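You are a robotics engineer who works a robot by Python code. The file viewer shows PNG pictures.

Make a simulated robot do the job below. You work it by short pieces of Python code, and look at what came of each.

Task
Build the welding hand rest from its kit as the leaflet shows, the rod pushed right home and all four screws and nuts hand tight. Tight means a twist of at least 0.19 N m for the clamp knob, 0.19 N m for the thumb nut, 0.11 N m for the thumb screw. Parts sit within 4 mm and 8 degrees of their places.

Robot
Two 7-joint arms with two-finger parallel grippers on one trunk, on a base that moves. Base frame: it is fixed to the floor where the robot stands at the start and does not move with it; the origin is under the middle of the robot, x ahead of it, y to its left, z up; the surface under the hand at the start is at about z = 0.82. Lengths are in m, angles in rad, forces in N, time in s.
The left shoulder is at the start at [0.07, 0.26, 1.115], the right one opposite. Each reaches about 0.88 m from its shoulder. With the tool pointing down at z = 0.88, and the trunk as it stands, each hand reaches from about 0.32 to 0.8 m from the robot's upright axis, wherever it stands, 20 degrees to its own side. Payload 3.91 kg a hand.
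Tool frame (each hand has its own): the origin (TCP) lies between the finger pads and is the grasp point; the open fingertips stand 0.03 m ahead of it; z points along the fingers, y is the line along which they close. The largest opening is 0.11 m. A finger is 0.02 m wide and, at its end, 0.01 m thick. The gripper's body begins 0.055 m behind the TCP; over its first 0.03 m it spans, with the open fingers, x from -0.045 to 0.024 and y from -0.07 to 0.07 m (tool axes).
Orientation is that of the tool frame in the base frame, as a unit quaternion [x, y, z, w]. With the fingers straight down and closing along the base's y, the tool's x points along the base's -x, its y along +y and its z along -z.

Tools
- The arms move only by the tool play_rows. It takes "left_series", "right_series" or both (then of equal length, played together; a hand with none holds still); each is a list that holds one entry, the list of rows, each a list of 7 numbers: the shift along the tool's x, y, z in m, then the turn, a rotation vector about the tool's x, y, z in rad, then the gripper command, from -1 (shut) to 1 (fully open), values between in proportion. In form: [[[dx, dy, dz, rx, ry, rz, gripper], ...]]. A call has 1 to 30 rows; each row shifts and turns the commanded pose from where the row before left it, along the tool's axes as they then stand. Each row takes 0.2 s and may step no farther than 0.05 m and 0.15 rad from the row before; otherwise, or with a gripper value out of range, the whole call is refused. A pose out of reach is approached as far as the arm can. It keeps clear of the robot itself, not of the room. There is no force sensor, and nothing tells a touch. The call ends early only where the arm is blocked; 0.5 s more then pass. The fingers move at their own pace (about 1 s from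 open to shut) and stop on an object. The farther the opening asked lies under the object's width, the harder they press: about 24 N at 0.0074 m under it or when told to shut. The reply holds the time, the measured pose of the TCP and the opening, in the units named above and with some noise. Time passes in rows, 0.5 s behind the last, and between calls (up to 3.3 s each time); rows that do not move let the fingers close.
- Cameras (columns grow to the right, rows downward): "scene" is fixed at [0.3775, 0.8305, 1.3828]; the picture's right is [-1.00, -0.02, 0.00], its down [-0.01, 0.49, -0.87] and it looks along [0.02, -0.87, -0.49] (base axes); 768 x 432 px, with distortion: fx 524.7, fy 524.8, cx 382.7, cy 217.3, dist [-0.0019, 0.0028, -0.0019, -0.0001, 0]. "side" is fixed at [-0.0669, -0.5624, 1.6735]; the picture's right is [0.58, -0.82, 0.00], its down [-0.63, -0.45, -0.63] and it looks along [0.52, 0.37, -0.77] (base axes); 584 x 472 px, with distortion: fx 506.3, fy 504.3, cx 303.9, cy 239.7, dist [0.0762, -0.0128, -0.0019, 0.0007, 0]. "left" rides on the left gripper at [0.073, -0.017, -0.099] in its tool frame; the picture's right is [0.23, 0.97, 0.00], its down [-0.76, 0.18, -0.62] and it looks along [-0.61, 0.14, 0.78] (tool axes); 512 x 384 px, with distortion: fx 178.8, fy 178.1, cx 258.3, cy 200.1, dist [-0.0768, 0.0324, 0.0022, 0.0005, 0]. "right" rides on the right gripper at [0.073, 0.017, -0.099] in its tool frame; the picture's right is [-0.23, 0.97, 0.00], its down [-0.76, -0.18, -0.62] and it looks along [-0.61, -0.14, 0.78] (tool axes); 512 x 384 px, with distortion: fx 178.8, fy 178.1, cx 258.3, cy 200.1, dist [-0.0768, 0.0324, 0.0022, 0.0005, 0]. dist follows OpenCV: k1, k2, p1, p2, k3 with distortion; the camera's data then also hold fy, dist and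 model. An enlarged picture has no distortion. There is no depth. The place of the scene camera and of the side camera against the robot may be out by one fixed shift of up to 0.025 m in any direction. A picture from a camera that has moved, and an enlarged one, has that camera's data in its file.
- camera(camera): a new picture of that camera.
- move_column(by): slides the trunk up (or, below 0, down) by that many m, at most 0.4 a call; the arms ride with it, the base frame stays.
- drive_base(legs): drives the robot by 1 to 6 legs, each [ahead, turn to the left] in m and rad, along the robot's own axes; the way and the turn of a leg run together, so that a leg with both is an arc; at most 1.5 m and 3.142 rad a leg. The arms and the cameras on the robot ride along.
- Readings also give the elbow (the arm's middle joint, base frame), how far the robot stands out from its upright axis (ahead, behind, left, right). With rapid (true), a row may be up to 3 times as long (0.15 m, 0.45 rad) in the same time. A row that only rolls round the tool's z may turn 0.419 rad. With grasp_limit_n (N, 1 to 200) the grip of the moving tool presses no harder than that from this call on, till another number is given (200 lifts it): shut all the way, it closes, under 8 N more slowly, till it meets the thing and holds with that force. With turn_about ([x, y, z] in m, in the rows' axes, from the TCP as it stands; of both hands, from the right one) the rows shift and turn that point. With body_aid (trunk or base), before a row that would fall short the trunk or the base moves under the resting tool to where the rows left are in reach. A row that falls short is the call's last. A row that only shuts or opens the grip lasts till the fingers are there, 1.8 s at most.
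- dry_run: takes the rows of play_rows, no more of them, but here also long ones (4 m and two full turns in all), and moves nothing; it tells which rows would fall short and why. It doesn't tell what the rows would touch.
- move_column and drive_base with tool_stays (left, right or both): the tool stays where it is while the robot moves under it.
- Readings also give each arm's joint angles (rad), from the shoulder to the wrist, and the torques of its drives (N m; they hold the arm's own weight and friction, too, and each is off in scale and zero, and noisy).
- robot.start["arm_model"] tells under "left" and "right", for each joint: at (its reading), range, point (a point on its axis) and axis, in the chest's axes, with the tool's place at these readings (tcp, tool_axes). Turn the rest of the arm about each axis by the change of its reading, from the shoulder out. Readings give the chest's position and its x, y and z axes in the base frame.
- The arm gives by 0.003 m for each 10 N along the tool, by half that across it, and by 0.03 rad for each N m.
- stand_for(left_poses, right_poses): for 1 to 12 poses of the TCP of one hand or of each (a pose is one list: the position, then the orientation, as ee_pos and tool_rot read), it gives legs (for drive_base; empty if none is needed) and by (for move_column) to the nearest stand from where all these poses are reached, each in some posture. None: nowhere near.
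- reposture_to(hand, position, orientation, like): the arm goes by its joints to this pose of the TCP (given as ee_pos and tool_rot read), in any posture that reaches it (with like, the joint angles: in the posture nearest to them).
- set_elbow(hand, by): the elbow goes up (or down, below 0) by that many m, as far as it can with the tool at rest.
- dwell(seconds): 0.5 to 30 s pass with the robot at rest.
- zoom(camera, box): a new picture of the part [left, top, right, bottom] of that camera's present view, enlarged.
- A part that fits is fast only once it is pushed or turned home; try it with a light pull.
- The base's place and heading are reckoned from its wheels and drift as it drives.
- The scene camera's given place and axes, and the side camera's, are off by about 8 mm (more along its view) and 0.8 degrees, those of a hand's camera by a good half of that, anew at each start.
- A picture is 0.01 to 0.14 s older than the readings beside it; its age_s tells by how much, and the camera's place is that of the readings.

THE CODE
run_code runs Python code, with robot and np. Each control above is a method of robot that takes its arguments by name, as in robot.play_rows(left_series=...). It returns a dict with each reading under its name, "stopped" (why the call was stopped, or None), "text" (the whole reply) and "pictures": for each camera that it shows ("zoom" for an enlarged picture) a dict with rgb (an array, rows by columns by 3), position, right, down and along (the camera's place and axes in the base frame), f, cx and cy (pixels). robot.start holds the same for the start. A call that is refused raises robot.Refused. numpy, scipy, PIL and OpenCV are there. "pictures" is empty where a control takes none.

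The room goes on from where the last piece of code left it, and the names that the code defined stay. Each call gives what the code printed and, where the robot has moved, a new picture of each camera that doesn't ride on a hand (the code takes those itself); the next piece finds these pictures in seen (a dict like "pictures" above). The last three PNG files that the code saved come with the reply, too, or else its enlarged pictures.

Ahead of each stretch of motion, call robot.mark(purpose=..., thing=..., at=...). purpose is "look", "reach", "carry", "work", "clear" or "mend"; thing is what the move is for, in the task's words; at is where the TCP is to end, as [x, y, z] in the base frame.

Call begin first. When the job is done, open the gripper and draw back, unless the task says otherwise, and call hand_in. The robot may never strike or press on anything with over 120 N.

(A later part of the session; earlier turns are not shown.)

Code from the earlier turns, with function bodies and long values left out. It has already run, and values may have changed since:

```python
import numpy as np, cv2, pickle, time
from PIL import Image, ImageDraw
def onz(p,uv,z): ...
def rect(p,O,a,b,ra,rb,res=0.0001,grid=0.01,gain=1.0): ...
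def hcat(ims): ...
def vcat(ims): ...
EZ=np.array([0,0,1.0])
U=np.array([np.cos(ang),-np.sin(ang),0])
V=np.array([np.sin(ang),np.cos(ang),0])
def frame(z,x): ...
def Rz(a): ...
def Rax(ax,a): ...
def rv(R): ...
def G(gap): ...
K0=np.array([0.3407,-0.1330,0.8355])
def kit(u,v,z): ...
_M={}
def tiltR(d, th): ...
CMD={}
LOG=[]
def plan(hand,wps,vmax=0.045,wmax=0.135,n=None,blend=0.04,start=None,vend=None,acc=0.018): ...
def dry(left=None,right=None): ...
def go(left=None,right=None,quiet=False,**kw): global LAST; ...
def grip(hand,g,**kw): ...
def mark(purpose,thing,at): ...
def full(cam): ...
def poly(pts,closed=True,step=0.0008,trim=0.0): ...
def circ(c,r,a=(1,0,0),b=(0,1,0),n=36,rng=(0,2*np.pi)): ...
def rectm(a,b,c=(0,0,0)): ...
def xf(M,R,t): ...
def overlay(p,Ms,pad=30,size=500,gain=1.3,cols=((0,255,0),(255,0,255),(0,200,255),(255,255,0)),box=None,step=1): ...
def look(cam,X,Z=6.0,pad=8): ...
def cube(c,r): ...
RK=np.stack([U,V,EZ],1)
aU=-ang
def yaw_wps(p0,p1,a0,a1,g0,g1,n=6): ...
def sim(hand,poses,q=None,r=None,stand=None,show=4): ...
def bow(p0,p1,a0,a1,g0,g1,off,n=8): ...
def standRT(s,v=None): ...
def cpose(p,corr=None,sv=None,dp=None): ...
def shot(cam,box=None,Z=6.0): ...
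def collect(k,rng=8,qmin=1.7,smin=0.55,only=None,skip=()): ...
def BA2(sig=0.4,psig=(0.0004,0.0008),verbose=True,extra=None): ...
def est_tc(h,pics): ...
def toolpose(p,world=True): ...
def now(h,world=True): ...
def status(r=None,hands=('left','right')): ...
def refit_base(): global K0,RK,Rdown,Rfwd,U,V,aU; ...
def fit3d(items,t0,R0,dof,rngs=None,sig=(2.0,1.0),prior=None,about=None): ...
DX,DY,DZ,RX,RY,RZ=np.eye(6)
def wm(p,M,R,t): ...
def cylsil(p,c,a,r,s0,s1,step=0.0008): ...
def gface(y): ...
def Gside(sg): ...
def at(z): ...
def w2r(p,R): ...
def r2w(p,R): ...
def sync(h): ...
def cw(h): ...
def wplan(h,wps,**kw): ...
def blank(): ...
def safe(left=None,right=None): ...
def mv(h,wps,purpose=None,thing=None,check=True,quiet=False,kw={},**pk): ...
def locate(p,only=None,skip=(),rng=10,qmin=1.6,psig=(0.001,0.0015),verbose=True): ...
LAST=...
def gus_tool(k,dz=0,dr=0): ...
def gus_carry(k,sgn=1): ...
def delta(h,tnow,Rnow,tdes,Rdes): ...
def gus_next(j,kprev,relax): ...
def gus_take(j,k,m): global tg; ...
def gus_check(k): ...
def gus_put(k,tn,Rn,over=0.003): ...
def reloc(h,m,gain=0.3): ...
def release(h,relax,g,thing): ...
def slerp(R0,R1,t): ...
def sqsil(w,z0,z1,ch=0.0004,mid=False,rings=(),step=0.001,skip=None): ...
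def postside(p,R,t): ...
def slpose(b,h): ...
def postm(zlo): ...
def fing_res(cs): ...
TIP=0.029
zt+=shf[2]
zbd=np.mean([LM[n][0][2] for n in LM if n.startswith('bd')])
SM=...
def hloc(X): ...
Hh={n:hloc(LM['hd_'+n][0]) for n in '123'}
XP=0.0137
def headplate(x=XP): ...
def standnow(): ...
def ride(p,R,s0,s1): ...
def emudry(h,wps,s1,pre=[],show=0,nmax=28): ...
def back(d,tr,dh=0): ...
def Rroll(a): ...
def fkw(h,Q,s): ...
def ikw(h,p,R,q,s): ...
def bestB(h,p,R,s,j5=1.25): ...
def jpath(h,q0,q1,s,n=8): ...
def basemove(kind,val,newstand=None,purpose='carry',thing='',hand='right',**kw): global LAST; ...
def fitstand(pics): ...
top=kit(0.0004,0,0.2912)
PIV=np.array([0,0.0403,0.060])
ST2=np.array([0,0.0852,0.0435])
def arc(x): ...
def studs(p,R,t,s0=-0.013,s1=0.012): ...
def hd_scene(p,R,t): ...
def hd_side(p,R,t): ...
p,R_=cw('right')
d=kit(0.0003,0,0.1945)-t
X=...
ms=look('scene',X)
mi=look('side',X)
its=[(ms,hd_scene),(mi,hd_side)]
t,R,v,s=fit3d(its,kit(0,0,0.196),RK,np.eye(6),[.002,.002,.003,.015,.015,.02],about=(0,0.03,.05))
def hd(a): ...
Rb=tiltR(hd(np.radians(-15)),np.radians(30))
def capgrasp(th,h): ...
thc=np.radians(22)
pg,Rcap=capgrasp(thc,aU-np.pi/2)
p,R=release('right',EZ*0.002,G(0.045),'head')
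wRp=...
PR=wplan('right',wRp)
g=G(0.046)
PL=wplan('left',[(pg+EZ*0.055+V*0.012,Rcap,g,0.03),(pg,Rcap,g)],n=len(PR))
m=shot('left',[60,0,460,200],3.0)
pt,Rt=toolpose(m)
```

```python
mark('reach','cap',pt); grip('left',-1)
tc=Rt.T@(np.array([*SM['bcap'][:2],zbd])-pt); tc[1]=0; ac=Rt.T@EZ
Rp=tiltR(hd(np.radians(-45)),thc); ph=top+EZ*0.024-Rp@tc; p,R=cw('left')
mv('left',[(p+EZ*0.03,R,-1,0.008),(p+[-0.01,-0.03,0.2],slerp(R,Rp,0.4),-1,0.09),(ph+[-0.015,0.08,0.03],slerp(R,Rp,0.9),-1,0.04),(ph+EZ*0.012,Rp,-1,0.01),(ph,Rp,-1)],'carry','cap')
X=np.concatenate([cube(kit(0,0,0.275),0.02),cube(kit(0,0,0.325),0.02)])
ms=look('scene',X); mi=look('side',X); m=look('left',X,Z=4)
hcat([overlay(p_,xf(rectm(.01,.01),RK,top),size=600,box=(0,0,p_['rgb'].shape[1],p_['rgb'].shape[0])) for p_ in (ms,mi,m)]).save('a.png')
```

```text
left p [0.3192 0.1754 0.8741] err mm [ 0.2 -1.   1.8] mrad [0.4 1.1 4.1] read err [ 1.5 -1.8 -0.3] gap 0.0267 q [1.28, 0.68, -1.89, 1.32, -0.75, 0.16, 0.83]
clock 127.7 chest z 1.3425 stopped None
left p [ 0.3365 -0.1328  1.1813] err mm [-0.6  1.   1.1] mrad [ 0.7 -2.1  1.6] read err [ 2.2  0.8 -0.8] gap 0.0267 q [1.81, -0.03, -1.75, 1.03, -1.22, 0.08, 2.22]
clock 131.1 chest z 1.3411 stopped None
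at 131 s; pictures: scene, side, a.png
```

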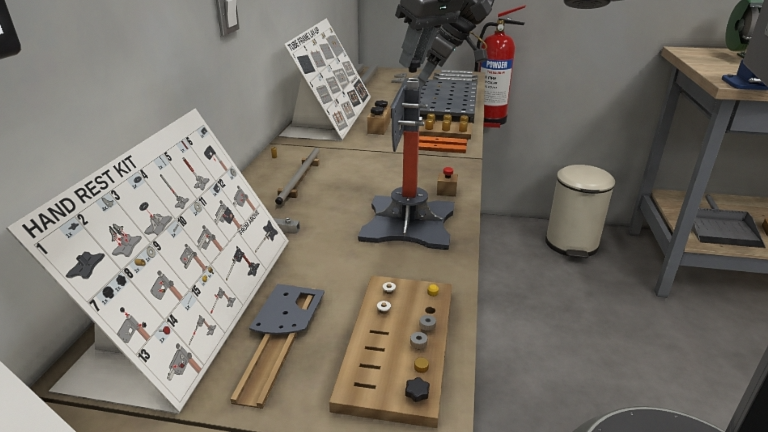

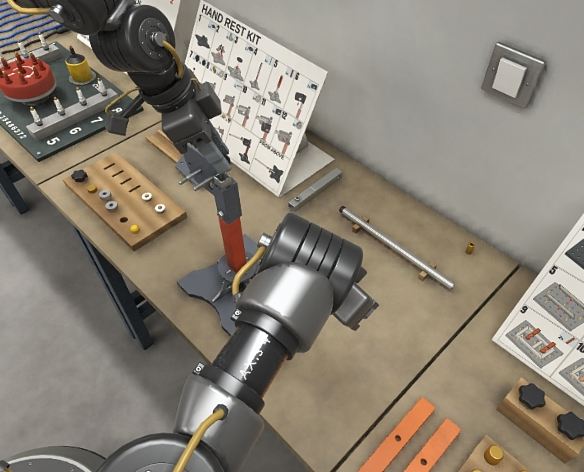

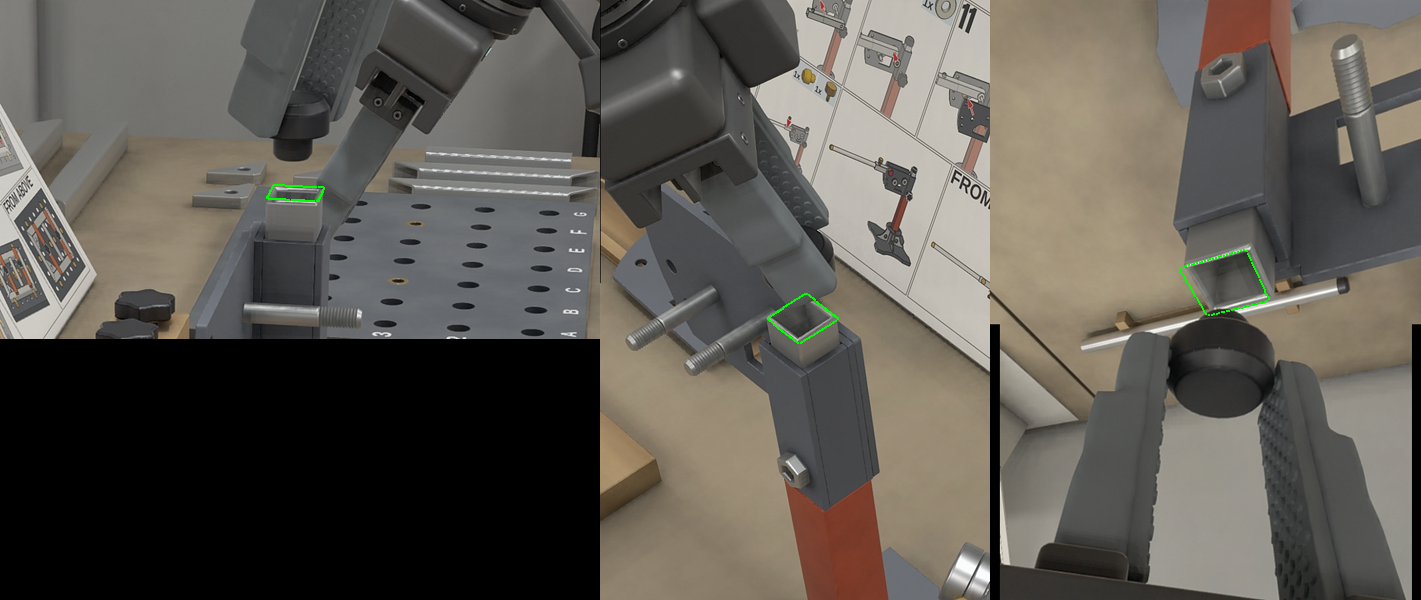

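```python
def hexn(x,r=0.0076): return poly([[x,r*np.sin(a),0.0178+r*np.cos(a)] for a in np.arange(6)*np.pi/3],step=.0004)
def hd_scene2(p,R,t):
    M=np.concatenate([arc(XP+0.004),poly([[-.0133,.0133,0.0],[.012,.0133,0.0]],closed=False,step=.0003),poly([[-.0133,-.0133,.026],[-.0133,-.0133,.038]],closed=False),poly([[-.0133,-.0133,.066],[-.0133,-.0133,.08]],closed=False),poly([[-.0133,.0133,0.08],[.012,.0133,0.08]],closed=False,step=.0004)]+[circ([XP,Hh[n][1],Hh[n][2]],.0034,(0,1,0),(0,0,1)) for n in '123'])
    return np.concatenate([xf(M,R,t),studs(p,R,t)])
def hd_side2(p,R,t):
    M=np.concatenate([poly([[-.0133,.0133,.08],[-.0133,-.0133,.08],[.0133,-.0133,.08]],closed=False,step=.0004),poly([[-.0133,.0133,0],[-.0133,-.0133,0],[.0133,-.0133,0]],closed=False,step=.0004),poly([[XP+.004,-.0133,0],[XP+.004,-.0133,.08]],closed=False)]+[circ([XP,Hh[n][1],Hh[n][2]],.0034,(0,1,0),(0,0,1)) for n in '12'])
    return np.concatenate([xf(M,R,t),studs(p,R,t,-.03,.008)])
XH=np.array([[-.035,-.02,-.01],[.02,-.02,.1],[.02,.135,.09],[-.035,.135,.09],[.02,.135,-.005],[-.035,.135,0],[.02,-.02,-.01],[-.035,-.02,.1]])
def fithead(t0,R0,fs=hd_scene2,fi=hd_side2,show=True,cams=('scene','side')):
    its=[(look(c,XH@R0.T+t0),f) for c,f in (('scene',fs),('side',fi)) if c in cams]
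    t,R,v,s=fit3d(its,t0,R0,np.eye(6),[.0015,.0015,.0015,.012,.012,.015],about=(0,0.03,.05)); print('head',np.round(RK.T@(t-K0)*1000,2),np.round(rv(RK.T@R)*1000,1),round(s,2))
    return t,R,its
HT,HR,its=fithead(kit(0,0,0.196),RK)
rim=np.concatenate([rectm(.0097,.0097),rectm(.0084,.0084)])
tp,Rp_,v,s=fit3d([(ms,rim),(mi,rim)],top,RK,[DX,DY,DZ],[.002,.002,.001]); print('post top',RK.T@(tp-K0)*1000,s)
def locate_e(p,Mw,rt=0.002,rr=0.0015,prior=0.03):
    """locate a hand picture by edges given in the world (array or fn(pic))"""
    p.pop('dp',None); Rc,c=cpose(p); M=Mw(p) if callable(Mw) else Mw; M=xf(M,np.eye(3),-c)
    t,R,v,s=fit3d([(p,M)],c,np.eye(3),np.eye(6),[rt]*3+[rr]*3,prior=prior)
    p['dp']=np.concatenate([-R.T@(t-c),rv(R.T)]); print('locate_e',np.round(p['dp']*1000,1),round(s,2)); return Mw(p) if callable(Mw) else Mw
Mw=locate_e(m,lambda p:np.concatenate([xf(rim,RK,tp),xf(poly([[-.0133,-.0133,.08],[-.0133,-.0133,0],[-.0133,.0133,0],[.0133,.0133,0]],closed=False),HR,HT),cylsil(p,HT+HR@PIV,HR[:,0],.004,-.03,.012)]))
def capm(p,R,t):
    if p['cam']=='scene': return np.concatenate([cylsil(p,t,R[:,2],.0079,-.010,-.003,.0003),xf(circ([0,0,.014],.0107,rng=(np.pi,2*np.pi)),R,t)])
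    return np.concatenate([xf(circ([0,0,.014],.0107),R,t),cylsil(p,t,R[:,2],.0135,.002,.009,.0003)])
pt,Rt=toolpose(m); t0=pt+Rt@tc; print('pred',RK.T@(t0-K0)*1000)
t,R,v,s=fit3d([(ms,capm),(m,capm)],t0,RK,[DX,DY,DZ],[.002,.002,.002]); print('cap',RK.T@(t-K0)*1000,s)
hcat([overlay(p_,wm(p_,M,HR,HT),size=450,step=2) for p_,M in its]+[overlay(ms,[capm(ms,R,t),xf(rim,RK,tp)],size=450),overlay(m,[capm(m,R,t),Mw],size=600)]).save('a.png')
```

```text
head [  0.53   0.77 196.38] [-14.    6.5   2.3] 0.91
post top [  0.3582   2.5197 291.3786] 1.0257245742731729
locate_e [ 1.8 -0.6 -0.7 -0.3 -0.2  0.1] 1.03
pred [  1.6402   0.599  315.6071]
cap [  2.2594   0.5325 315.0058] 0.8467194472884356
at 131 s; pictures: a.png
```

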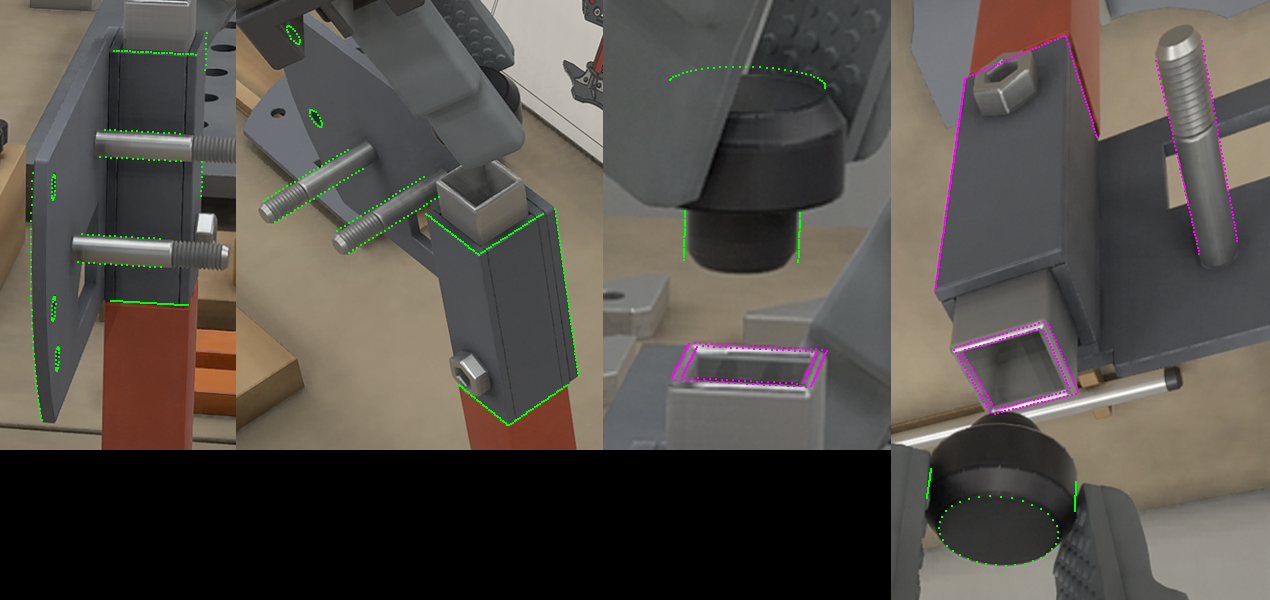

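```python
hcat([rect(ms,kit(0,0.0012,0),U,EZ,(-.018,.018),(.283,.333),0.00006,gain=1.9,grid=0.005),rect(m,kit(0,0,0.329),U,V,(-.018,.018),(-.02,.02),0.00006,gain=1.9,grid=0.005),rect(m,kit(0,0,0.2914),U,V,(-.018,.018),(-.02,.02),0.00006,gain=1.5,grid=0.005)]).save('a.png')
```

```text
at 131 s; pictures: a.png
```

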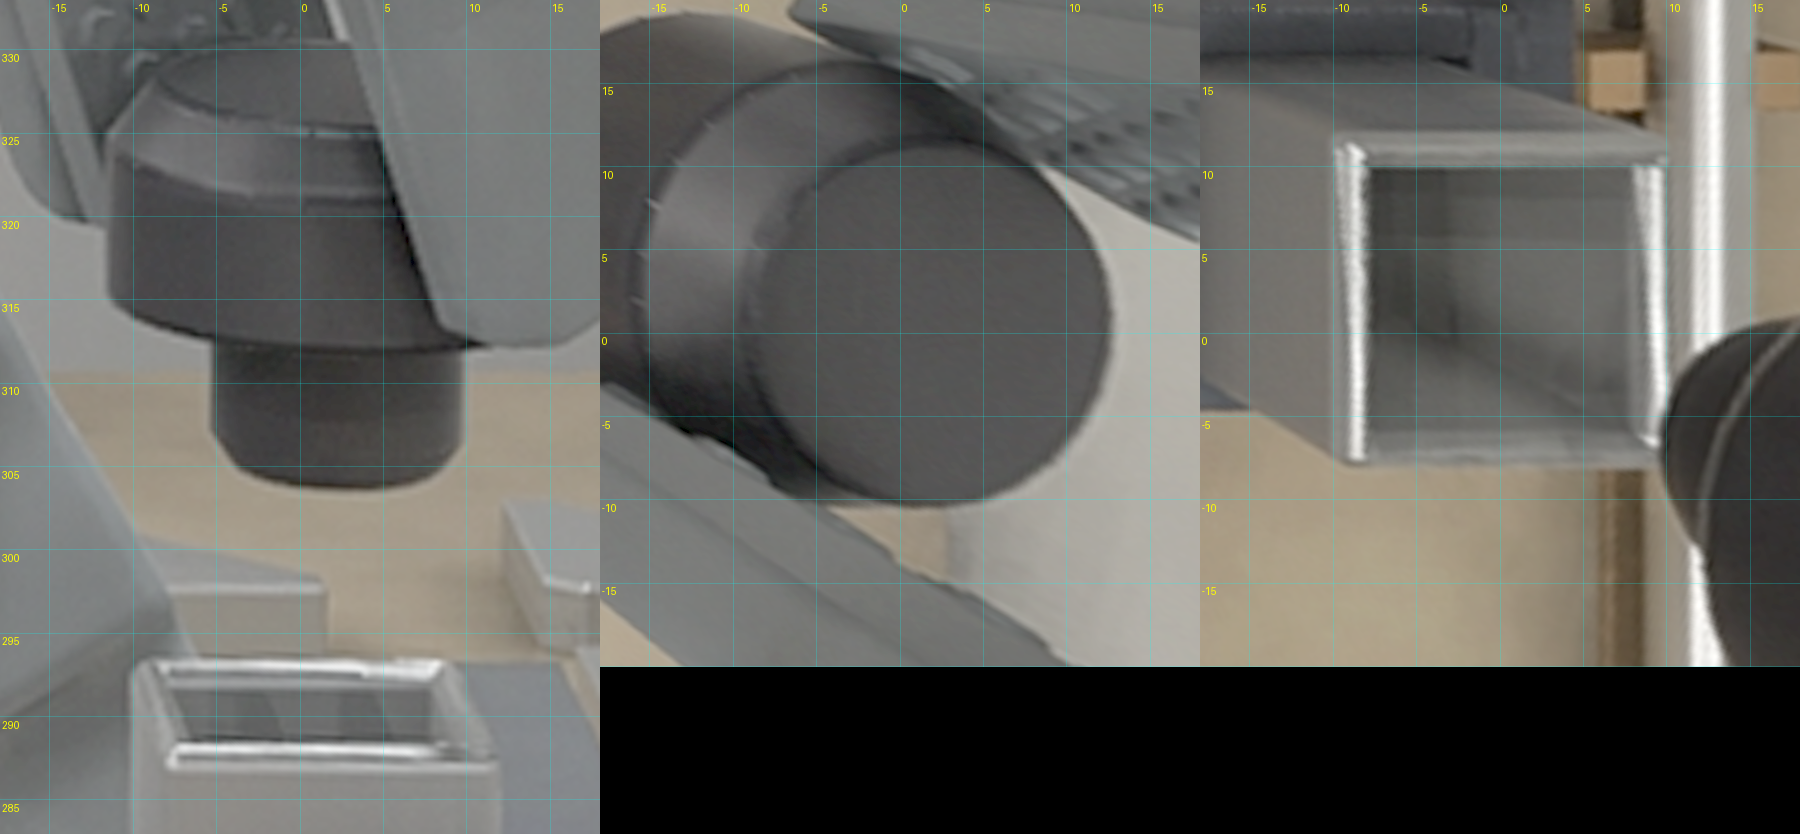

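```python
p,R=cw('left'); d=-U*0.0018+V*0.0016; q0=np.array(LAST['left_joint torques'])
mv('left',[(p+d-EZ*0.0115,R,-1,0.001),(p+d-EZ*0.0263,R,-1)],'work','cap',vmax=0.004,acc=0.002); print(q0,np.array(LAST['left_joint torques']))
ms=look('scene',cube(kit(0,0,0.295),0.02))
rect(ms,kit(0,0.002,0),U,EZ,(-.02,.02),(.268,.318),0.00008,gain=1.9,grid=0.005).save('a.png')
```

```text
left p [ 0.3369 -0.1311  1.1599] err mm [1.3 0.8 6. ] mrad [-4.8 -8.9  2.2] read err [ 1.7 -1.1  5.2] gap 0.0267 q [1.78, -0.02, -1.78, 1.07, -1.17, 0.05, 2.24]
clock 133.6 chest z 1.3422 stopped None
[25.85  1.45  6.87 -2.11  0.45 -0.19 -0.02] [19.65  0.7   3.77 -0.72 -0.47  0.41  0.  ]
at 134 s; pictures: scene, side, a.png
```

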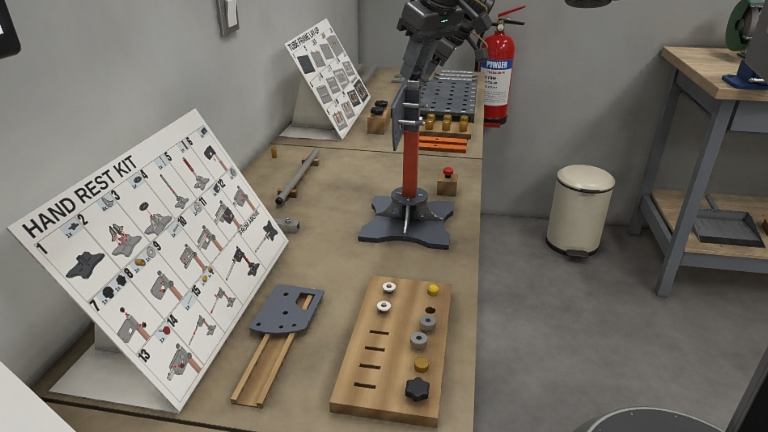

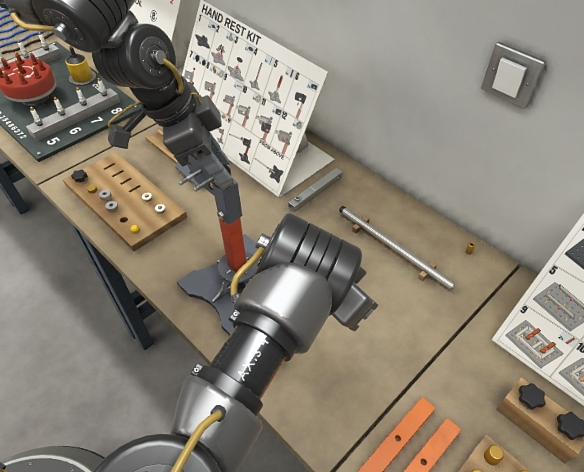

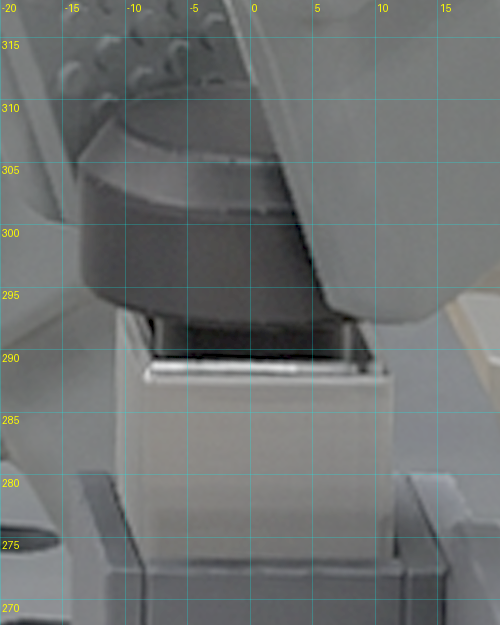

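```python
p,R=cw('left')
mv('left',[(p-EZ*0.004,R,-1)],'work','cap',vmax=0.002,acc=0.002); print(np.array(LAST['left_joint torques']))
ms=look('scene',cube(kit(0,0,0.295),0.02))
rect(ms,kit(0,0.002,0),U,EZ,(-.02,.02),(.268,.318),0.00008,gain=1.9,grid=0.005).save('a.png')
```

```text
left p [ 0.3368 -0.1328  1.1555] err mm [ 1.2 -0.9  5.6] mrad [-3.4 -8.4  1.4] read err [2.2 0.1 6.5] gap 0.0267 q [1.78, -0.02, -1.78, 1.07, -1.17, 0.04, 2.24]
clock 134.6 chest z 1.3426 stopped None
[19.47  0.22  3.87 -1.86 -0.23  0.27  0.03]
at 135 s; pictures: scene, side, a.png
```

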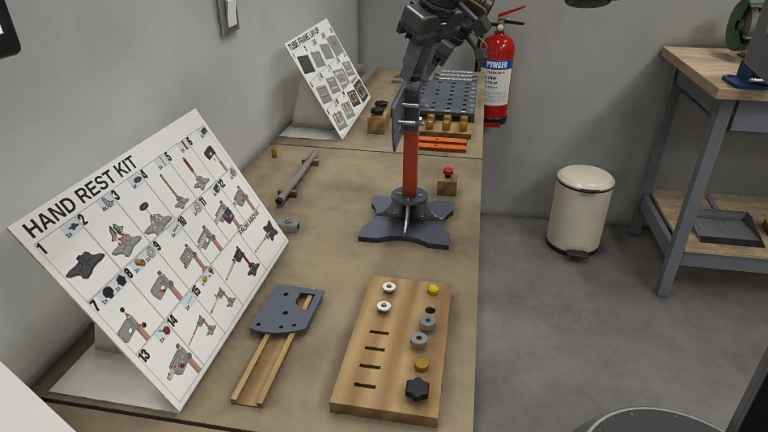

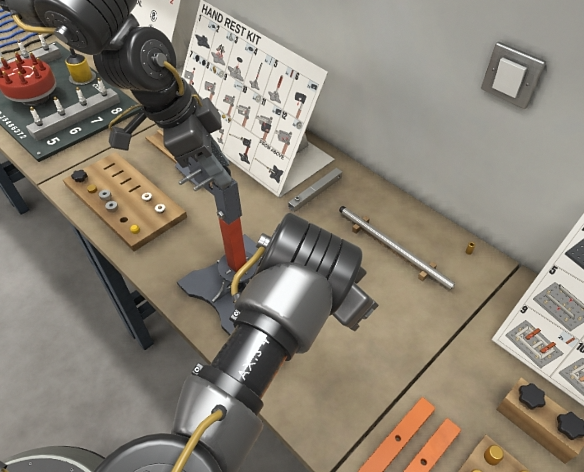

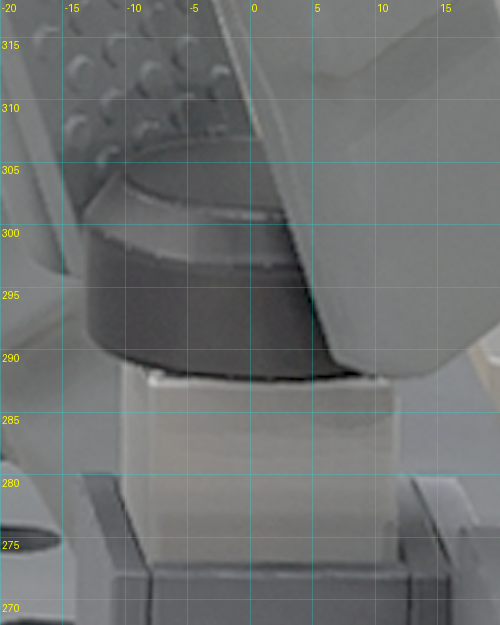

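```python
p,R=cw('left')
mv('left',[(p-EZ*0.0015,R,-1)],'work','cap',vmax=0.002,acc=0.003); print(np.array(LAST['left_joint torques']))
p,R=release('left',EZ*0.0065,G(0.044),'cap')
Rkn=frame(-EZ,Rz(np.radians(60))@V); pk=SM['knob'].copy(); pk[2]=zbd+0.0055+TIP; g=G(0.046)
mv('left',[(p+EZ*0.02-R[:,2]*0.015,R,g,0.01),(np.array([0.33,0.06,1.19]),slerp(R,Rkn,0.4),g,0.08),(pk+EZ*0.07,Rkn,g,0.04),(pk+EZ*0.02,Rkn,g,0.005),(pk,Rkn,g)],'reach','clamp knob')
m=shot('left',[20,0,500,200],3.0); locate(m,only=['nut1','nut2','wash1','wash2','tscrew','bd+1+1','cv_p','cv_s','cv_1','cv_2','cv_3'])
pt,Rt=toolpose(m); print('knob in tool',Rt.T@(SM['knob']-pt)*1000,rv(Rt@Rkn.T)*1000)
ms=look('scene',cube(kit(0,0,0.295),0.02))
hcat([rect(m,SM['knob'],Rt[:,1],Rt[:,0],(-.03,.03),(-.025,.025),0.0001,gain=1.8,grid=0.005),rect(ms,kit(0,0.002,0),U,EZ,(-.02,.02),(.268,.318),0.0001,gain=1.9,grid=0.005)]).save('a.png')
```

```text
left p [ 0.3362 -0.1316  1.1564] err mm [0.6 0.3 8. ] mrad [-4.6 -9.5  1.7] read err [ 1.9 -0.3  8. ] gap 0.0267 q [1.77, -0.02, -1.78, 1.07, -1.17, 0.04, 2.24]
clock 135.2 chest z 1.3432 stopped None
[17.07 -0.15  3.05 -1.02 -0.42  0.54 -0.08]
left p [0.3465 0.342  0.875 ] err mm [-0.   0.8  0.9] mrad [-6.2  1.   1.9] read err [ 0.3  0.6 -0.4] gap 0.0455 q [1.41, 0.77, -2.11, 1.27, -0.91, 0.07, 1.77]
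clock 140.5 chest z 1.3432 stopped None
locate dp [ 0.1 -0.9 -0.5 -0.   0.   0.4] {'nut1': 0.3, 'nut2': 0.4}
knob in tool [ 0.1421  0.0965 16.861 ] [-6.2312  1.0617  2.2956]
at 141 s; pictures: scene, side, a.png
```

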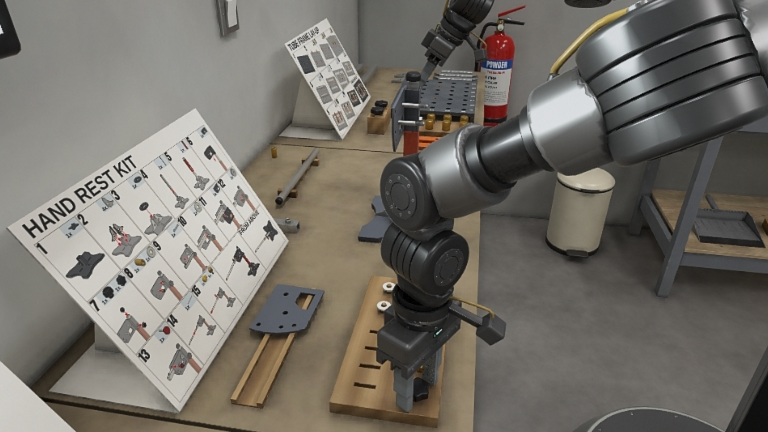

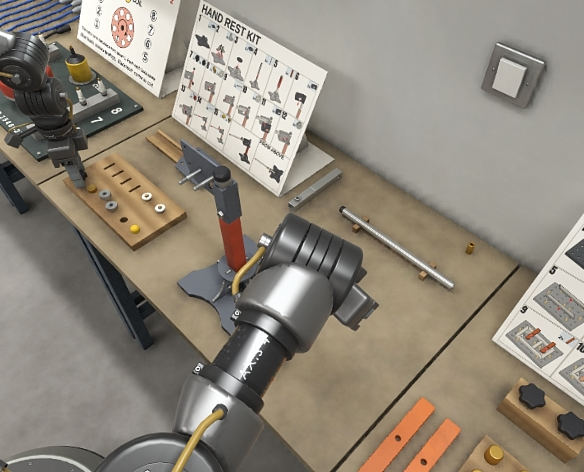

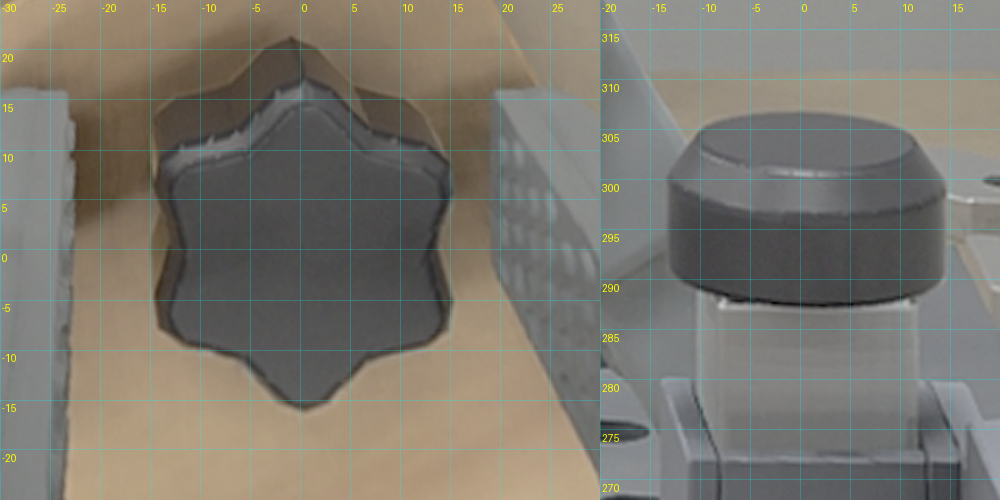

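```python
def swing(R,z):
    """turn R the shortest way so that its z points along z"""
    z=np.asarray(z,float)/np.linalg.norm(z); a=np.cross(R[:,2],z); s=np.linalg.norm(a)
    return R if s<1e-9 else Rax(a,np.arctan2(s,R[:,2]@z))@R
def zdir(tilt,head): tilt,head=np.radians([tilt,head]); return np.array([np.sin(tilt)*np.cos(head),np.sin(tilt)*np.sin(head),-np.cos(tilt)])
def route(h,pts,g,j7=None,Rend=None,start=None,q=None,skip=1,**kw):
    """pts: (p,z,blend); the roll is spread over the way so that it ends at joint-7 value j7 or at Rend"""
    R0=cw(h)[1] if start is None else start[1]; Rs=[]; R=R0
    for w in pts: R=swing(R,w[1]); Rs.append(R)
    gs=g if isinstance(g,list) else [g]*len(pts)
    P=np.array([cw(h)[0] if start is None else start[0]]+[w[0] for w in pts]); L=np.linalg.norm(np.diff(P,axis=0),axis=1); L[:skip]=0; L[-1]=L[-1]*kw.pop('last',0); f=np.cumsum(L)/L.sum()
    st=None if start is None else (*w2r(start[0],start[1]),start[2])
    def mk(tw): return [(w[0],R@Rz(tw*k),gg,w[2]) for w,R,k,gg in zip(pts,Rs,f,gs)]
    tw=0; sg=-1 if h=='left' else 1
    if j7 is not None:
        for it in range(2):
            lim=_M[h][5][6].copy(); _M[h][5][6]=[-99,99]
            try: o=sim(h,wplan(h,mk(tw),start=st,**kw),show=0,q=q)
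            finally: _M[h][5][6]=lim
            tw+=sg*(j7-o[-1,6])
    if Rend is not None:
        e=rv((Rs[-1]@Rz(tw)).T@Rend)[2]; tw+=e
    w=mk(tw)
    if Rend is not None: w[-1]=(w[-1][0],Rend)+w[-1][2:]
    return wplan(h,w,start=st,**kw)
def hl(x,y,z): return HT+HR@np.array([x,y,z])
hov=hl(-0.082,0,0.0178); ax=HR[:,0]; p,R=cw('left')
for via in ([(np.array([0.33,0.24,0.985]),zdir(55,-75),0.08),(np.array([0.27,0.05,1.04]),zdir(85,-45),0.08)],
            [(np.array([0.33,0.22,0.985]),zdir(55,-60),0.08),(np.array([0.27,0.03,1.04]),zdir(85,-30),0.08)],
            [(np.array([0.33,0.22,0.985]),zdir(45,-45),0.08),(np.array([0.27,0.03,1.04]),zdir(80,-25),0.08)]):
    PL=route('left',[(p+EZ*0.04,-EZ,0.01)]+via+[(hov-ax*0.012+V*0.02,ax,0.015),(hov,ax,0)],-1,j7=2.8)
    o=sim('left',PL,show=5); print(len(PL),o[:,7].max(),dry(PL[:30])[:140])
blank()
```

```text
[[ 1.44  0.97 -1.94  1.47 -0.81  0.2   1.96  0.    0.17  0.52  1.3 ]
 [ 1.16  1.13 -1.7   1.65 -0.29  0.27  2.32  0.    0.12  0.57  1.26]
 [ 0.86  1.04 -1.56  1.87  0.23 -0.08  2.73  0.    0.1   0.56  1.2 ]
 [ 0.6   0.66 -1.43  1.96  0.77 -0.49  2.72  0.    0.09  0.45  1.08]
 [ 0.45  0.04 -1.26  1.61  1.27 -0.44  2.64  0.    0.01  0.25  1.01]
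 [ 0.47 -0.23 -1.17  1.27  1.34 -0.37  2.8   0.   -0.02  0.15  1.03]]
29 8.023088306650359e-06 left hand would fall short: row 29 (row 29: the arm would meet the robot's body; short by 0.008 m and 0.0 rad; another posture of the arm re
[[ 1.44  0.98 -1.94  1.53 -0.78  0.09  2.02  0.    0.16  0.52  1.3 ]
 [ 1.18  1.13 -1.75  1.77 -0.23 -0.03  2.35  0.    0.12  0.57  1.27]
 [ 0.89  1.01 -1.65  1.94  0.35 -0.38  2.6   0.    0.11  0.55  1.2 ]
 [ 0.61  0.58 -1.49  1.95  1.02 -0.64  2.44  0.    0.09  0.42  1.07]
 [ 0.5   0.03 -1.33  1.58  1.38 -0.5   2.57  0.    0.02  0.24  1.01]
 [ 0.52 -0.21 -1.25  1.25  1.39 -0.43  2.8   0.   -0.01  0.15  1.03]]
29 7.370510557440832e-06 every row is in reach
[[ 1.45  0.97 -1.95  1.59 -0.8  -0.04  2.11  0.    0.17  0.52  1.3 ]
 [ 1.26  1.09 -1.8   1.9  -0.34 -0.39  2.51  0.    0.13  0.56  1.27]
 [ 0.98  0.95 -1.7   2.04  0.3  -0.73  2.64  0.    0.13  0.53  1.2 ]
 [ 0.66  0.5  -1.55  1.97  1.23 -0.82  2.23  0.    0.1   0.39  1.07]
 [ 0.54  0.02 -1.39  1.56  1.46 -0.57  2.53  0.    0.03  0.23  1.02]
 [ 0.54 -0.21 -1.29  1.24  1.42 -0.46  2.8   0.   -0.    0.15  1.03]]
29 5.294325533736447e-06 every row is in reach
at 141 s; pictures: scene, side, z.png
```

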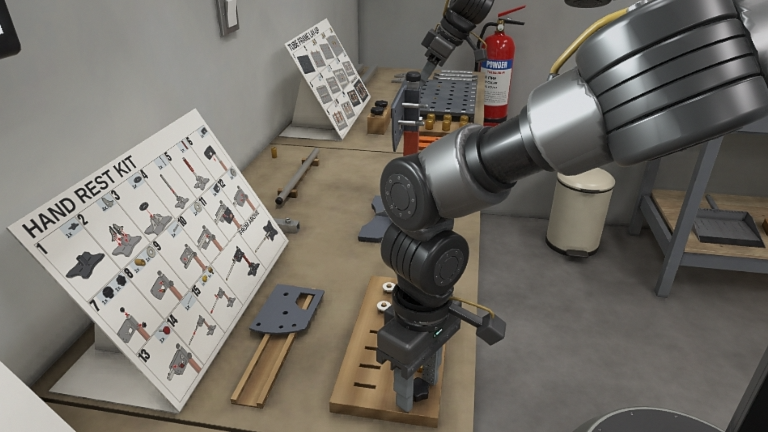

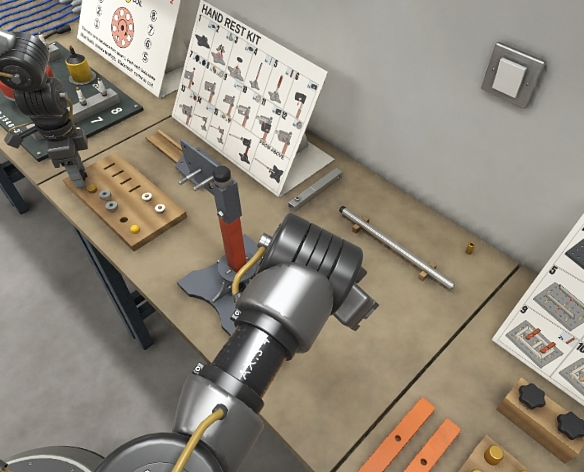

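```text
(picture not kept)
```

```python
hov=hl(-0.078,0,0.0178)
via=[(np.array([0.33,0.22,0.985]),zdir(52,-55),0.08),(np.array([0.265,0.03,1.04]),zdir(83,-28),0.08)]
PL=route('left',[(p+EZ*0.04,-EZ,0.01)]+via+[(hov-ax*0.010+V*0.02,ax,0.015),(hov,ax,0)],-1,j7=2.8)
pe,Re,_=PL[-1]; pin_=pe+Re[:,2]*0.012
test=PL[1::2]+[PL[-1],(pin_,Re,-1)]+[(pin_,Re@Rz(a),-1) for a in (1.3,2.6,3.9,5.24,3.9,2.6)]
txt=dry(test); print(len(PL),txt)
assert txt.startswith('every')
safe(PL); mark('reach','clamp knob',pt); grip('left',-1); mark('carry','clamp knob',PL[-1][0]); go(PL); print(LAST['left_joint torques'],LAST['left_elbow'])
X=np.concatenate([cube(hl(-0.015,0,0.018),0.02),cube(hl(-0.06,0,0.018),0.02)])
ms=look('scene',X); mi=look('side',X); m=shot('left',[100,0,420,220],4.0)
hcat([overlay(p_,xf(hexn(-.0188),HR,HT),size=600,box=(0,0,p_['rgb'].shape[1],p_['rgb'].shape[0])) for p_ in (ms,mi,m)]).save('a.png')
```

```text
29 every row is in reach
left p [0.3465 0.3417 0.8747] err mm [-0.1  0.4  0.6] mrad [-5.   2.5  2.7] read err [ 2.4  0.1 -0. ] gap 0.0309 q [1.41, 0.77, -2.11, 1.27, -0.91, 0.08, 1.77]
clock 141.8 chest z 1.3432 stopped None
left p [ 0.2667 -0.1244  1.0468] err mm [1.2 0.7 0.5] mrad [-2.  -2.4  5.5] read err [1.  0.7 0.7] gap 0.0 q [0.57, -0.2, -1.32, 1.22, 1.44, -0.5, 2.82]
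clock 148.4 chest z 1.3425 stopped None
[14.78, -9.06, 2.75, 5.45, -0.11, 0.89, -0.01] [0.0048, 0.1505, 1.0398]
at 148 s; pictures: scene, side, a.png
```

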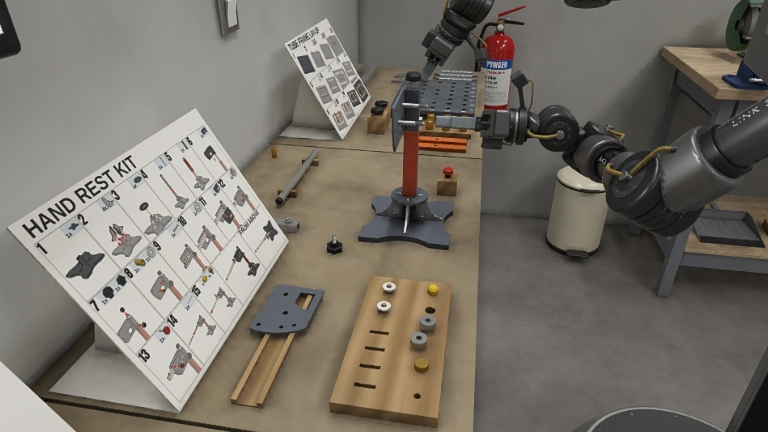

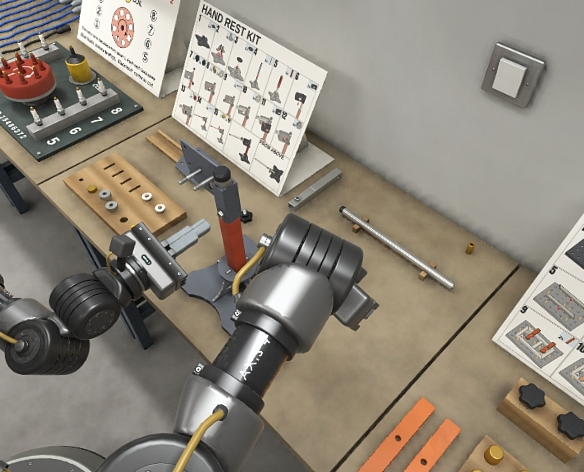

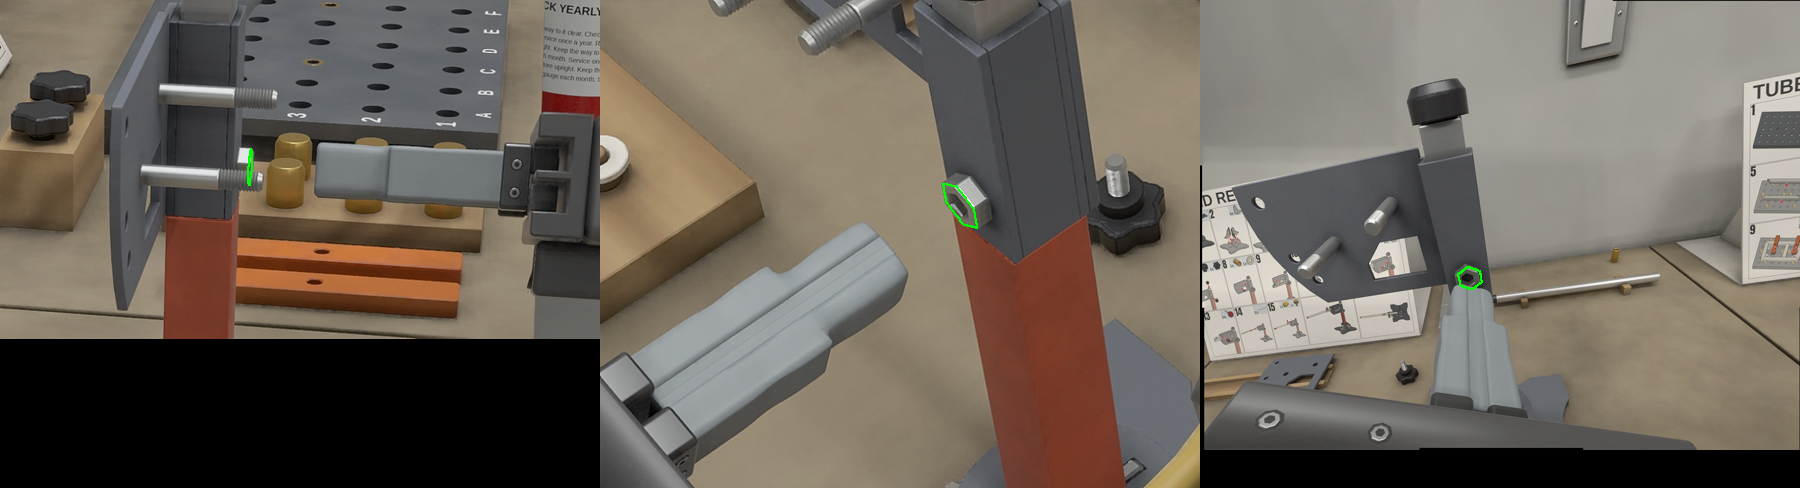

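```python
s_=full('scene'); k0=onz({**s_,'cam':'scene'},(335,247),zt+0.008); print(k0)
X=cube(k0+EZ*0.008,0.025)
ms=look('scene',X); mi=look('side',X); ml=look('left',X,Z=6)
hcat([overlay(p_,circ(k0,0.001),size=600,pad=pd,gain=2.0) for p_,pd in ((ms,90),(mi,90),(ml,70))]).save('a.png')
print([ (r['clock'],r['left_finger_gap']) for r,c in LOG[-4:]])
HT,HR,its=fithead(HT,HR)
```

```text
[ 0.4856 -0.0279  0.8276]
[(136.4, 0.0436), (140.5, 0.0455), (141.8, 0.0309), (148.4, 0.0)]
head [  0.46   0.96 195.95] [-8.3  1.8 -0.1] 1.01
at 148 s; pictures: a.png
```

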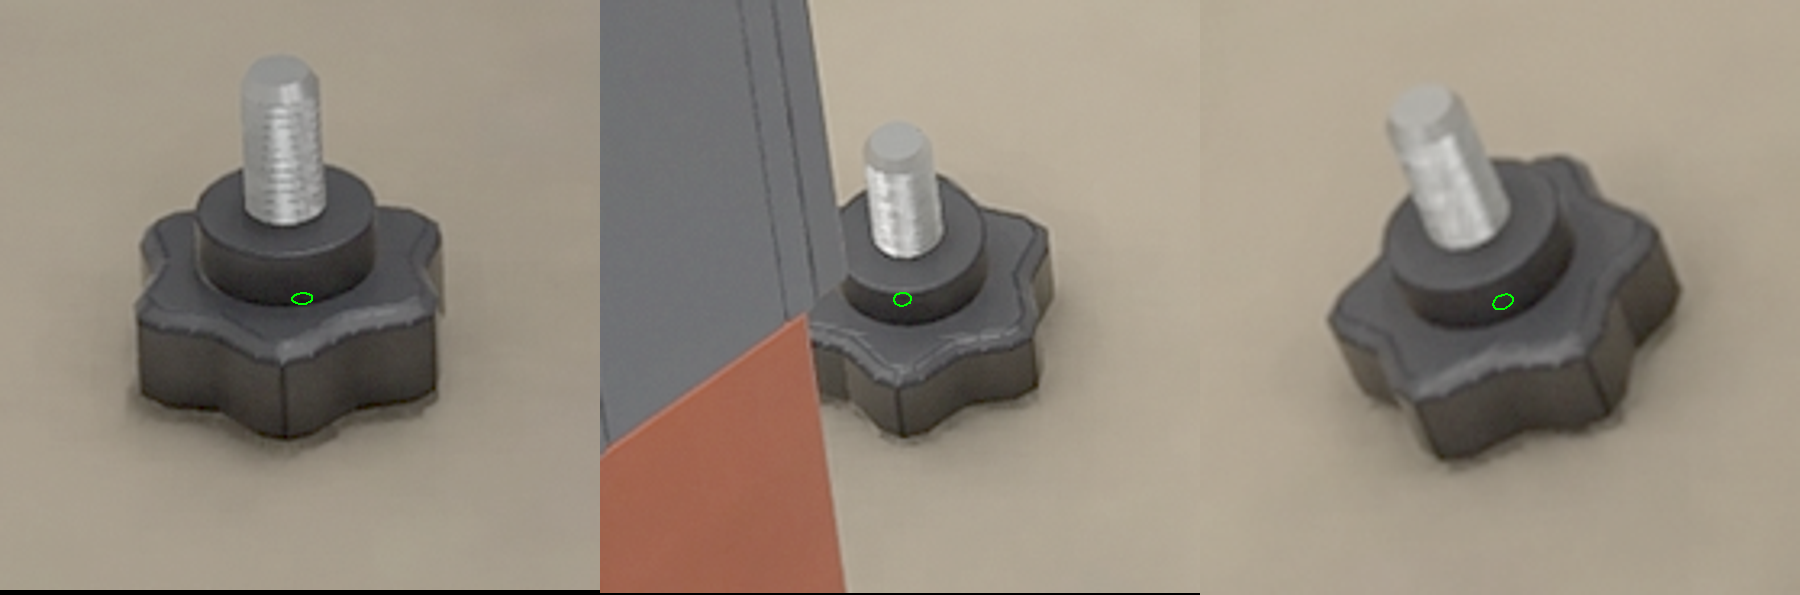

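```python
def knobup(p,R,t):  # origin: top face centre, z toward the stem
    return np.concatenate([cylsil(p,t,R[:,2],.004,.019,.032,.0003),xf(circ([0,0,.018],.0087),R,t),xf(circ([0,0,.0345],.0028,n=16),R,t)])
kt,kR,v,s=fit3d([(ms,knobup),(mi,lambda p,R,t:np.concatenate([cylsil(p,t,R[:,2],.004,.019,.032,.0003),xf(circ([0,0,.0345],.0028,n=16),R,t)]))],np.array([0.4872,-0.0285,zt]),RK,[DX,DY],[.002,.002]); print(kt,s)
hcat([rect(ms,kt,U,EZ,(-.02,.02),(-.008,.042),0.0001,gain=2,grid=0.005),rect(ms,kt+EZ*0.0115,U,V,(-.022,.022),(-.022,.022),0.0001,gain=2,grid=0.005),rect(mi,kt+EZ*0.0115,U,V,(-.022,.022),(-.022,.022),0.0001,gain=2,grid=0.005)]).save('a.png')
RAD=[.075,.075,.06,.05,.05,.045]
def armpts(h,q,s):
    p,R,pts=fkw(h,q,s); p,R,pts=p[0],R[0],pts[0]; out=[]
    for a,b,r0,r1 in ((pts[1],pts[3],.075,.065),(pts[3],pts[4],.07,.05),(pts[4],pts[5],.055,.05),(pts[5],p-R[:,2]*0.1,.05,.045)):
        for t in np.linspace(0,1,8): out.append([*(a+(b-a)*t),r0+(r1-r0)*t])
    for y in (-.05,0,.05): out.append([*(p+R@[0,y,-.08]),.032])
    out.append([*(p+R@[-.03,0,-.08]),.028]); out.append([*(p+R@[.078,-.017 if h=='left' else .017,-.105]),.026]); out.append([*(p+R@[.045,0,-.125]),.02])
    return np.array(out)
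def headpts(extra=()):
    P=[hl(x,y,z) for x in (0.016,) for y in np.arange(0,.135,.012) for z in np.arange(0,.09,.014)]+[hl(-.03,c[1],c[2]) for c in (PIV,ST2)]+[kit(a,b,z) for z in np.arange(0,.31,.015) for a in(-.012,.012) for b in(-.012,.012)]
    return np.array(P+list(extra))
def clearance(h,o,s,P):
    d=[]
    for q in o[:,:7]:
        A=armpts(h,q,s); d.append((np.linalg.norm(A[:,None,:3]-P[None],axis=2)-A[:,3:]).min())
    return np.round(np.array(d)*1000)
p,R=cw('left'); pw=np.array([0.31,0.19,0.99])
PL=route('left',[(p-ax*0.01+V*0.03,ax,0.015),(np.array([0.265,0.04,1.04]),zdir(80,-35),0.08),(np.array([0.31,0.15,1.01]),zdir(35,-65),0.06),(pw,-EZ,0)],[-1,G(.01),G(.025),G(.03)],j7=1.6,last=1)
o=sim('left',PL,show=5); print(len(PL),dry(PL[:30]),clearance('left',o,standnow(),headpts()))
s0=standnow(); s1=back(-0.19,s0[3]); pe,Re,_=PL[-1]; pk=kt+EZ*(0.0195+TIP)
st=(*ride(pe,Re,s0,s1),0)
P2=plan('left',[(pk+EZ*0.06+V*0.01,st[1],0),(pk,st[1],0)],start=st); o2=sim('left',P2,q=o[-1,:7],stand=s1); print(st[0],clearance('left',o2,s1,headpts()))
```

```text
[ 0.4869 -0.0289  0.8196] 1.060533266169208
[[ 0.55  0.1  -1.43  1.61  1.41 -0.54  2.4   0.    0.04  0.26  1.02]
 [ 0.65  0.42 -1.58  1.88  1.24 -0.67  2.    0.    0.09  0.36  1.06]
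 [ 0.88  0.75 -1.74  2.04  0.76 -0.74  1.97  0.    0.14  0.46  1.15]
 [ 1.27  0.94 -1.88  2.01 -0.01 -0.48  2.14  0.    0.16  0.51  1.26]
 [ 1.56  0.88 -2.    1.87 -0.52 -0.2   1.93  0.    0.18  0.49  1.33]
 [ 1.71  0.62 -2.16  1.66 -0.93  0.07  1.69  0.    0.22  0.4   1.37]
 [ 1.73  0.54 -2.21  1.6  -1.01  0.12  1.61  0.    0.22  0.37  1.38]]
33 every row is in reach [100. 104. 103. 104. 106. 108. 111. 115. 119. 123. 128. 132. 136. 140. 143. 146. 149. 152. 156. 160. 163. 164. 164. 163. 162. 161. 158. 155. 152. 150. 149. 148. 148.]
[[ 1.58  0.24 -2.18  1.32 -0.98  0.16  1.67  0.    0.4   0.2   1.33]
 [ 1.42  0.07 -2.23  1.02 -0.91  0.2   1.61  0.    0.38  0.14  1.27]]
[0.4916 0.1267 0.99  ] [99. 77. 48. 31. 39. 51. 42. 39.]
at 148 s; pictures: scene, side, a.png
```

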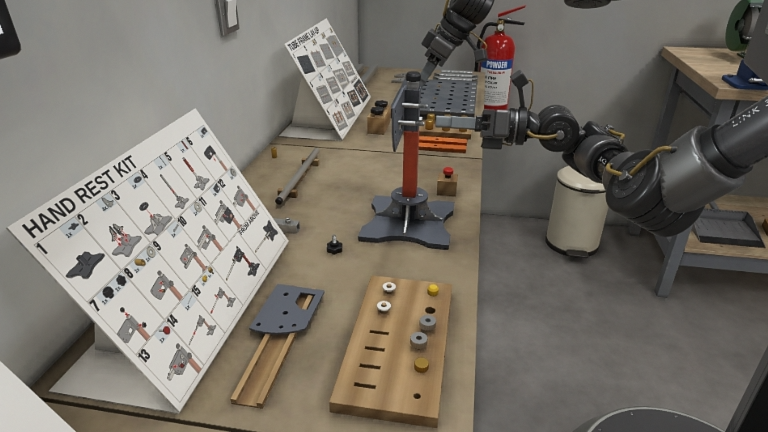

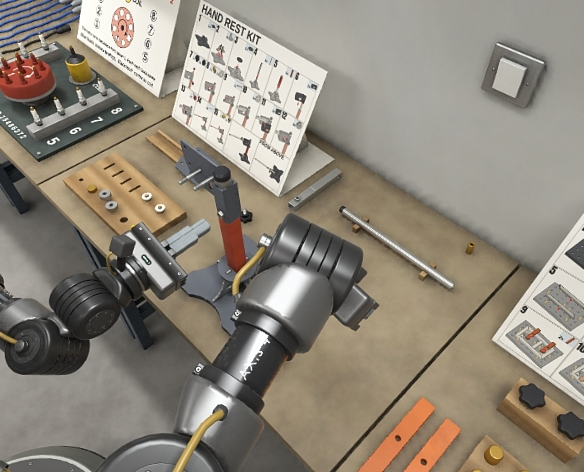

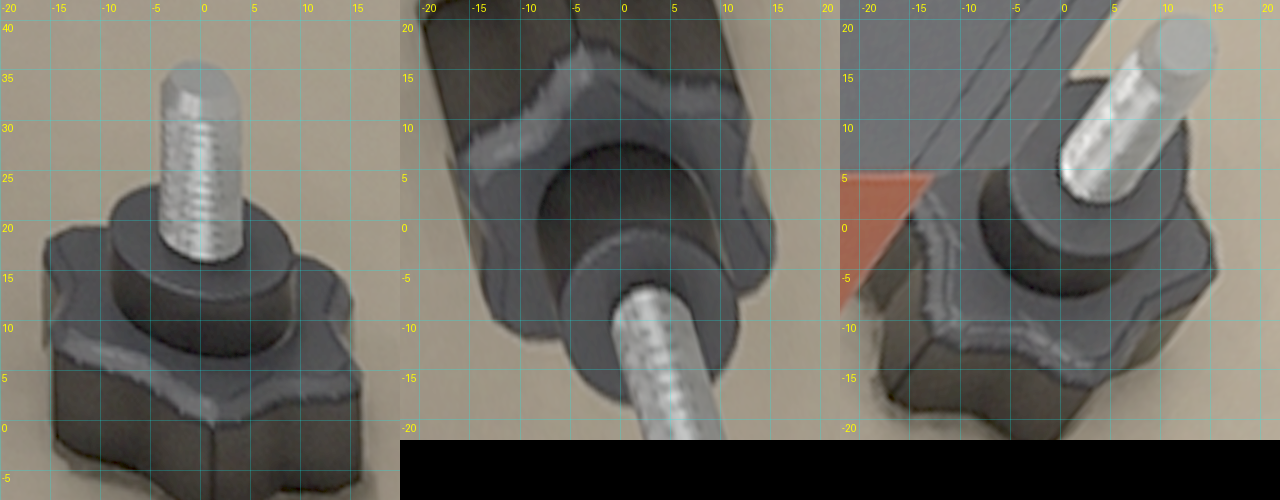

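```python
import glob
import re
print(len(PL),np.round(PL[-1][0],3),np.round(PL[-1][1],2).tolist(),PL[-1][2]); print(standnow(),s0)
safe(left=PL)
print([ (round(r['clock'],1),r['left_finger_gap'],round(c['left'][2],2),np.round(c['left'][0],3).tolist()) for r,c in LOG[-8:]])
a=look('scene',cube(kt+EZ*0.015,0.03)); b=look('side',cube(kt+EZ*0.015,0.03))
i1=overlay(a,knobup(a,RK,kt),pad=60); i2=overlay(b,knobup(b,RK,kt),pad=60)
f1=Image.fromarray(full('scene')['rgb']); f2=Image.fromarray(full('side')['rgb'])
vcat([hcat([i1,i2]),hcat([f1,f2])]).save('a.png')
```

```text
33 [0.312 0.187 0.99 ] [[-0.22, 0.97, -0.0], [0.97, 0.22, -0.0], [-0.0, -0.0, -1.0]] -0.4545454545454546
[-0.3013  0.0906 -0.3253  0.2288] [-0.3013  0.0906 -0.3253  0.2288]
[(131.1, 0.0267, -1, [0.337, -0.134, 1.18]), (133.6, 0.0267, -1, [0.336, -0.132, 1.154]), (134.6, 0.0267, -1, [0.336, -0.132, 1.15]), (135.2, 0.0267, -1, [0.336, -0.132, 1.148]), (136.4, 0.0436, -0.2, [0.336, -0.132, 1.155]), (140.5, 0.0455, -0.16, [0.347, 0.341, 0.874]), (141.8, 0.0309, -1, [0.347, 0.341, 0.874]), (148.4, 0.0, -1, [0.265, -0.125, 1.046])]
at 148 s; pictures: scene, side, a.png
```

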